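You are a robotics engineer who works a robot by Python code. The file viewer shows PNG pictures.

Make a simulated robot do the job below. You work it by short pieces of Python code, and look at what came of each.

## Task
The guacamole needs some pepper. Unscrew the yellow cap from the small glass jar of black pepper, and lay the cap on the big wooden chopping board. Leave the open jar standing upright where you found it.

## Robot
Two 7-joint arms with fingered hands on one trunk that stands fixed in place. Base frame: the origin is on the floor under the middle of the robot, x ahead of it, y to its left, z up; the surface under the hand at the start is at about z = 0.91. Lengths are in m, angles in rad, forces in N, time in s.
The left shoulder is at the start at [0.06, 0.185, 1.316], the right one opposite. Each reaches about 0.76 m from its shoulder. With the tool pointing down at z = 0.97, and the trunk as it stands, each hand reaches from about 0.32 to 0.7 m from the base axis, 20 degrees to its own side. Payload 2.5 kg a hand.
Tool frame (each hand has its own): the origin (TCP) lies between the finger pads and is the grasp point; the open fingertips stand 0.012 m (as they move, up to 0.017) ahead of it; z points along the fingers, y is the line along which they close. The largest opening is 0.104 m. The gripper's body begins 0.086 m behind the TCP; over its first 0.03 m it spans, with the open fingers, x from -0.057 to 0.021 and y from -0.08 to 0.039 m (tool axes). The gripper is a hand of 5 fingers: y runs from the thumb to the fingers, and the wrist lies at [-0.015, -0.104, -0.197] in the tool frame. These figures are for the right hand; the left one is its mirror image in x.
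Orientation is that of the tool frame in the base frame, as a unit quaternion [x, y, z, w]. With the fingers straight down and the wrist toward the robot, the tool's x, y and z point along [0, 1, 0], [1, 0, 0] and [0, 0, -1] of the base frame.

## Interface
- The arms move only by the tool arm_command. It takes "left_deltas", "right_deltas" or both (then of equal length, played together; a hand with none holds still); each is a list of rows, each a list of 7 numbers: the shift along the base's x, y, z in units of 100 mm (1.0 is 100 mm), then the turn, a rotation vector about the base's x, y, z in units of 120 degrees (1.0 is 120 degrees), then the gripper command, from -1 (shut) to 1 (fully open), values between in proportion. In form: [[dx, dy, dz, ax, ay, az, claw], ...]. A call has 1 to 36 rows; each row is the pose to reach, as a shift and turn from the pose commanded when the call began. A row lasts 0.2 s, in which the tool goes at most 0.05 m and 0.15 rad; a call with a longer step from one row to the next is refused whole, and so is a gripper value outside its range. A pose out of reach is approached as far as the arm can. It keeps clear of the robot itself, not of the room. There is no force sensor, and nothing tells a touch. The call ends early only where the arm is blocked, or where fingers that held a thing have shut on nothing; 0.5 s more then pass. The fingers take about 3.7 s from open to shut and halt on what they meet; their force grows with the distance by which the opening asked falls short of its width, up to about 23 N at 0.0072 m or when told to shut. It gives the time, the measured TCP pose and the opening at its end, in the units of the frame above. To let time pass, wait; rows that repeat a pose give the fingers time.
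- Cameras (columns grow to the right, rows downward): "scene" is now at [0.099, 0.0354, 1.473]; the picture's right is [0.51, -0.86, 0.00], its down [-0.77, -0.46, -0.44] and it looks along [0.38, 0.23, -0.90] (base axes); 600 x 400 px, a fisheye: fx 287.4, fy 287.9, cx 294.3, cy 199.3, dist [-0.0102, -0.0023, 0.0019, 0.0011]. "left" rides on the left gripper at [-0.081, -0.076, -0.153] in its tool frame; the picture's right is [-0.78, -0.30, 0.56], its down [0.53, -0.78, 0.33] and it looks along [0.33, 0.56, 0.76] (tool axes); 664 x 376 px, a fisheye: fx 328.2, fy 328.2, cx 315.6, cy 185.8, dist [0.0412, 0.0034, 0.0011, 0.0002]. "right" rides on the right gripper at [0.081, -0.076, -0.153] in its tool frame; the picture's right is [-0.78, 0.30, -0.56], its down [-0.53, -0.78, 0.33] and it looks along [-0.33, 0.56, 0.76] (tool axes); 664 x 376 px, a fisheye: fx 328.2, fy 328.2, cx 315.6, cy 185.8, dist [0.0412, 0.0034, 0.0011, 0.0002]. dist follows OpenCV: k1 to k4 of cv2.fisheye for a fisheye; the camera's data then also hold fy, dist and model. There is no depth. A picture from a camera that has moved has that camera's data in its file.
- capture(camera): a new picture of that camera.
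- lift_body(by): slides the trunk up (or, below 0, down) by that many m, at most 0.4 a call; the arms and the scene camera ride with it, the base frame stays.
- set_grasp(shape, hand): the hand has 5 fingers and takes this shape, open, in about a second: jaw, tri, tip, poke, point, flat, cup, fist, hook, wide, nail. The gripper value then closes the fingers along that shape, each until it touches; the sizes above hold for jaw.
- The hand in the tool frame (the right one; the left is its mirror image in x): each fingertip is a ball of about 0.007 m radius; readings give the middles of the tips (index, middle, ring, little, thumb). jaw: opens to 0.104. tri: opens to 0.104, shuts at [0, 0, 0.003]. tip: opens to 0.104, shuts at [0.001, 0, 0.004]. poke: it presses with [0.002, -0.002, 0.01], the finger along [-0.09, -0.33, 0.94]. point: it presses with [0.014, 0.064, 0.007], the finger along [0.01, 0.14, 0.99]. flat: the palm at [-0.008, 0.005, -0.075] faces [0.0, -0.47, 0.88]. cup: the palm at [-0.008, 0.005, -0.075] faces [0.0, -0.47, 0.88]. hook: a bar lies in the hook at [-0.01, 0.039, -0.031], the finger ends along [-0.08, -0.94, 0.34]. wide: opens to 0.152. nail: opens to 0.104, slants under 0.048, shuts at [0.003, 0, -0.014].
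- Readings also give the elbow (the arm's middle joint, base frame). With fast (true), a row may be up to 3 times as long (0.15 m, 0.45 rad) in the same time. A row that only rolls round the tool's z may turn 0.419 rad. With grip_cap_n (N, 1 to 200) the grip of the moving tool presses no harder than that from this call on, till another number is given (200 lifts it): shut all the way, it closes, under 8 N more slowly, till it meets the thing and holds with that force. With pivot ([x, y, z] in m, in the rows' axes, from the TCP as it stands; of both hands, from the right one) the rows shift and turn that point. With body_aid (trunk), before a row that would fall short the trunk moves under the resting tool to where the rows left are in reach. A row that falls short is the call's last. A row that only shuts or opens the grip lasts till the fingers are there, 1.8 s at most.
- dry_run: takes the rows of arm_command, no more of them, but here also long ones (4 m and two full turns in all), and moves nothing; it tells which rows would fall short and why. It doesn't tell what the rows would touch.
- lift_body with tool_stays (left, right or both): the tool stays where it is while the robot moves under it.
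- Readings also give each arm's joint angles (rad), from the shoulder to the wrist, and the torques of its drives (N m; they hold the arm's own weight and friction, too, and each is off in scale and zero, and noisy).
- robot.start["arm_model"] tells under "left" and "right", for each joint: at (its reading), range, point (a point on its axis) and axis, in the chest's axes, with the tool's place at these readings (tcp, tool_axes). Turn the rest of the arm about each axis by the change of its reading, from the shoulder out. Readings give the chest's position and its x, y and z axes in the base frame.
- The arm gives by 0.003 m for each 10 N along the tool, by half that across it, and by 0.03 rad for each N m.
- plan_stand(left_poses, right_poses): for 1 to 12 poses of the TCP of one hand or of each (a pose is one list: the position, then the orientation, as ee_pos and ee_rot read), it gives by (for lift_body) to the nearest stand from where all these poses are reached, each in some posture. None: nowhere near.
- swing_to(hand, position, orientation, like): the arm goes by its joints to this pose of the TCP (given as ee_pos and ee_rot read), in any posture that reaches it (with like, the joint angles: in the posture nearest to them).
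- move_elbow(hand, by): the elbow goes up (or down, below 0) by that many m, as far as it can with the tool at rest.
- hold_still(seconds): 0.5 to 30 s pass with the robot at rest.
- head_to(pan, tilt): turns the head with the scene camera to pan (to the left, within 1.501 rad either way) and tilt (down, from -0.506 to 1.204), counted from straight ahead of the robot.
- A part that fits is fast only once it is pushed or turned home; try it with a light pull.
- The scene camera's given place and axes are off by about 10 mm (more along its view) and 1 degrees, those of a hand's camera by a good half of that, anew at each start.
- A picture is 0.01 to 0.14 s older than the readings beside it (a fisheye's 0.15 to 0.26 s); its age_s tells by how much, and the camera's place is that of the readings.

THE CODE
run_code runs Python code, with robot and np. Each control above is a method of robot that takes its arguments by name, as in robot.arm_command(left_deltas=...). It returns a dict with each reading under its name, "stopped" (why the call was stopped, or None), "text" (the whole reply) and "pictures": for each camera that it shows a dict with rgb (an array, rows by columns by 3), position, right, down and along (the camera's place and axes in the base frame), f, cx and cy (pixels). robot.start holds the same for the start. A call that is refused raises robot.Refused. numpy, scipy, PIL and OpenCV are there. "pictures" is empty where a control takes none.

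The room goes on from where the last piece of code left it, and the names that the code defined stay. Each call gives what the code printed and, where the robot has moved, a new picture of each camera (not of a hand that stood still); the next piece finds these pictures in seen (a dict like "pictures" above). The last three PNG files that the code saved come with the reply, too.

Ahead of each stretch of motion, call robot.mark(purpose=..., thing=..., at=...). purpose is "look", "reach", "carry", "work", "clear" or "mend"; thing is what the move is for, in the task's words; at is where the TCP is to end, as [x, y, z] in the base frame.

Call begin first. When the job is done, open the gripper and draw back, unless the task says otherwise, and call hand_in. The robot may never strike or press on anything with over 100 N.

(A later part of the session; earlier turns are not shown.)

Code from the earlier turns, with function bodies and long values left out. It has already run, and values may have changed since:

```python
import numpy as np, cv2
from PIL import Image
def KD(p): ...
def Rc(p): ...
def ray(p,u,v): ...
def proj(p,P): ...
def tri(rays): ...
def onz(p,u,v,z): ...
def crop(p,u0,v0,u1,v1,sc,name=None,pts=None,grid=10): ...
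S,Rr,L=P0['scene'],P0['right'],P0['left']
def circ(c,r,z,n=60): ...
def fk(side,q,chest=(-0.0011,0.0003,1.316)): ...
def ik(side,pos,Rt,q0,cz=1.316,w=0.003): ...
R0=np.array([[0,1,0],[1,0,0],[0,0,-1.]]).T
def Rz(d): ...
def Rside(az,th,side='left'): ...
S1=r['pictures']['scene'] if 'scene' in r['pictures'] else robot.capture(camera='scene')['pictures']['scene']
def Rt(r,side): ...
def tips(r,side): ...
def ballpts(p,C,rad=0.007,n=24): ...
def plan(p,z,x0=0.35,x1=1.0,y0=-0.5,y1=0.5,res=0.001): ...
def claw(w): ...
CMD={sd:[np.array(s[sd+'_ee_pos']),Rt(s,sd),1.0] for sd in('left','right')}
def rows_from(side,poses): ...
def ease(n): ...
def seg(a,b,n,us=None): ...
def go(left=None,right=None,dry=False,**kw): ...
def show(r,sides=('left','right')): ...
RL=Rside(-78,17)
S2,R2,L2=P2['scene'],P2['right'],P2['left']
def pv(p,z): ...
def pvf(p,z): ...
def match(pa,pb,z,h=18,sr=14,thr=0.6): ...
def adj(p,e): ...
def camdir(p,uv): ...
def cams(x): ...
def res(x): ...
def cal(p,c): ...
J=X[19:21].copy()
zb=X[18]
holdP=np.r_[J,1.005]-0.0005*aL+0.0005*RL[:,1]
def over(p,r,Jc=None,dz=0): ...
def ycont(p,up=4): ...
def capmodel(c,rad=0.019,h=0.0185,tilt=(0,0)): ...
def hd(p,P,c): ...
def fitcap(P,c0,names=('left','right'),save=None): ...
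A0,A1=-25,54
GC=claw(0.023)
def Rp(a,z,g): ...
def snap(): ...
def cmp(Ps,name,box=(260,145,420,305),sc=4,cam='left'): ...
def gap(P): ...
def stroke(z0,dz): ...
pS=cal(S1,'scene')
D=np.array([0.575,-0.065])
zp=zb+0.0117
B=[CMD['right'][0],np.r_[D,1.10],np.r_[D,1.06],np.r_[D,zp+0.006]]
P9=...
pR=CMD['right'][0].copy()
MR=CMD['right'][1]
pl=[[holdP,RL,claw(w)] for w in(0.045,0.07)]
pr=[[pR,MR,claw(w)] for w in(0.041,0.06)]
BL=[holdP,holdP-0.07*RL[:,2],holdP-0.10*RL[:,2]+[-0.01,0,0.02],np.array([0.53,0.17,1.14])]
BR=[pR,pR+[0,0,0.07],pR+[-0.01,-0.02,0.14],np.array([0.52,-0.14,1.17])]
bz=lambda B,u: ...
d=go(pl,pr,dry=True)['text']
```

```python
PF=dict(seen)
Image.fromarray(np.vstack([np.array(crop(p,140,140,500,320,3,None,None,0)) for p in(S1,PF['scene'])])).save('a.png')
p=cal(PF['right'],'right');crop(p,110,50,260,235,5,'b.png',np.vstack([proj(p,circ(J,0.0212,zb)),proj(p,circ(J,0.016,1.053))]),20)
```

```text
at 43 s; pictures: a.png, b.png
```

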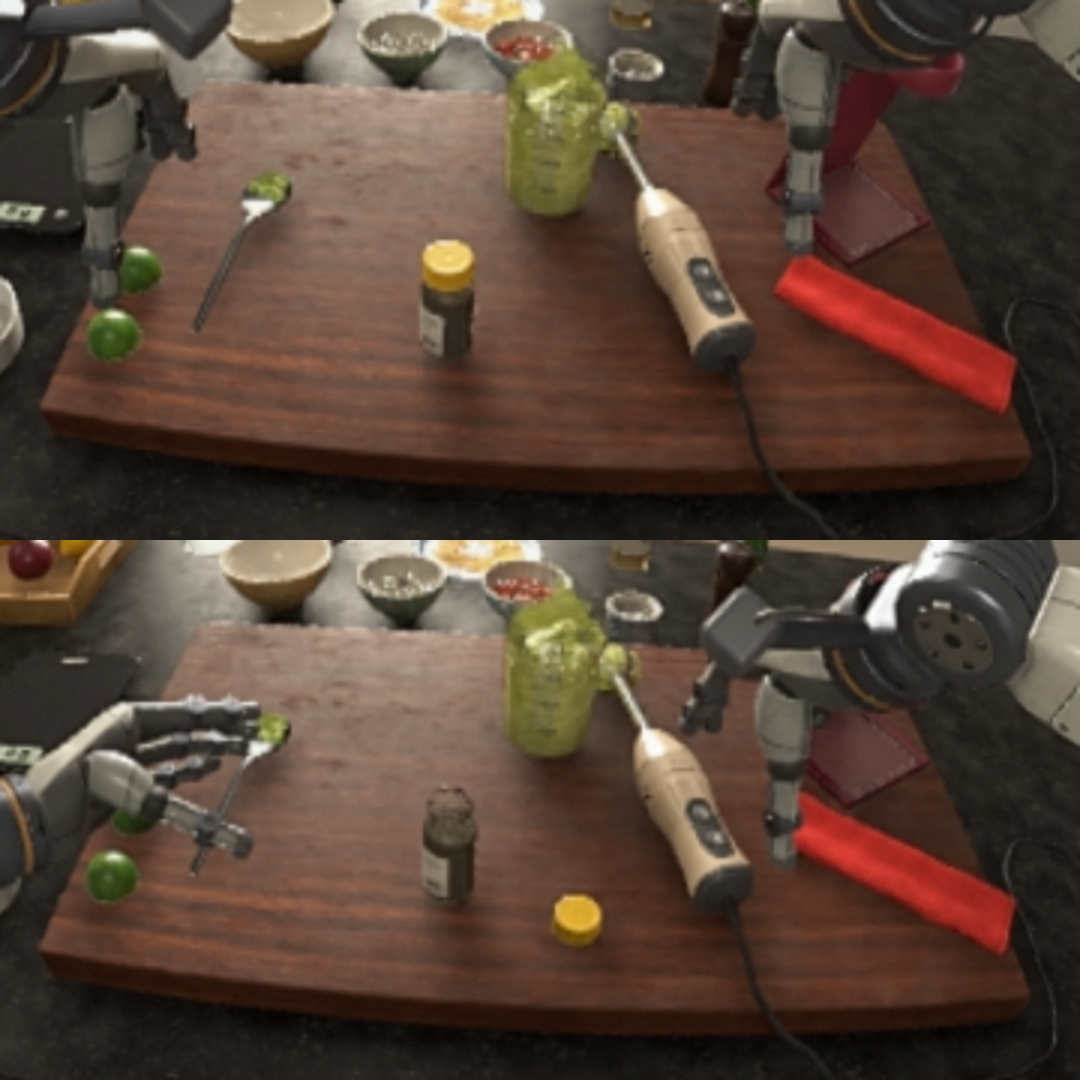

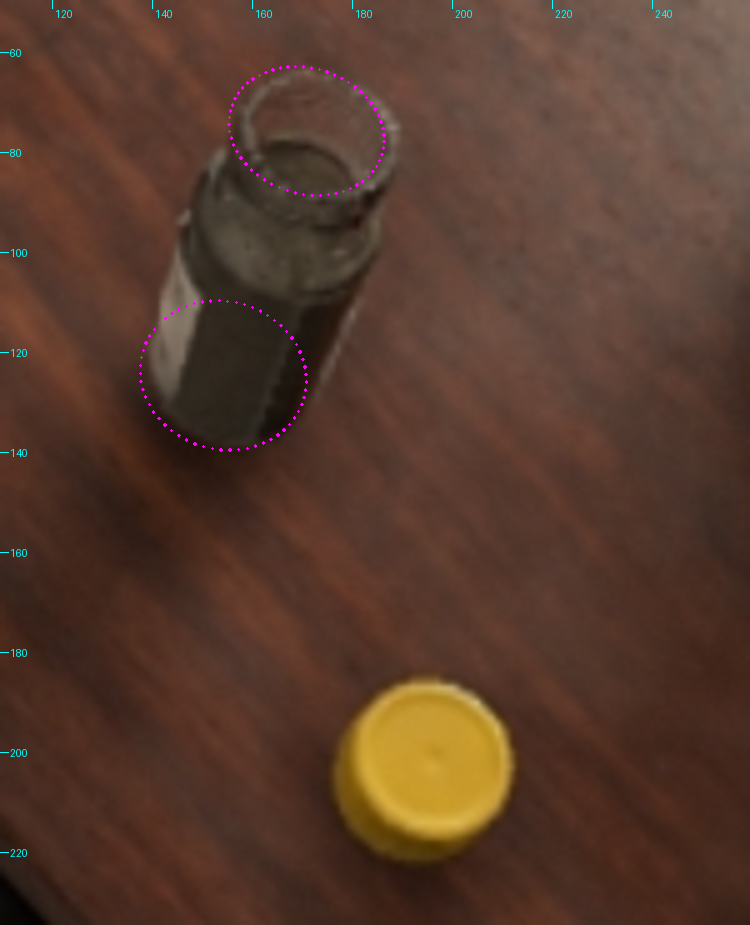

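Request:
hand_in()

```text
Handed in.
```

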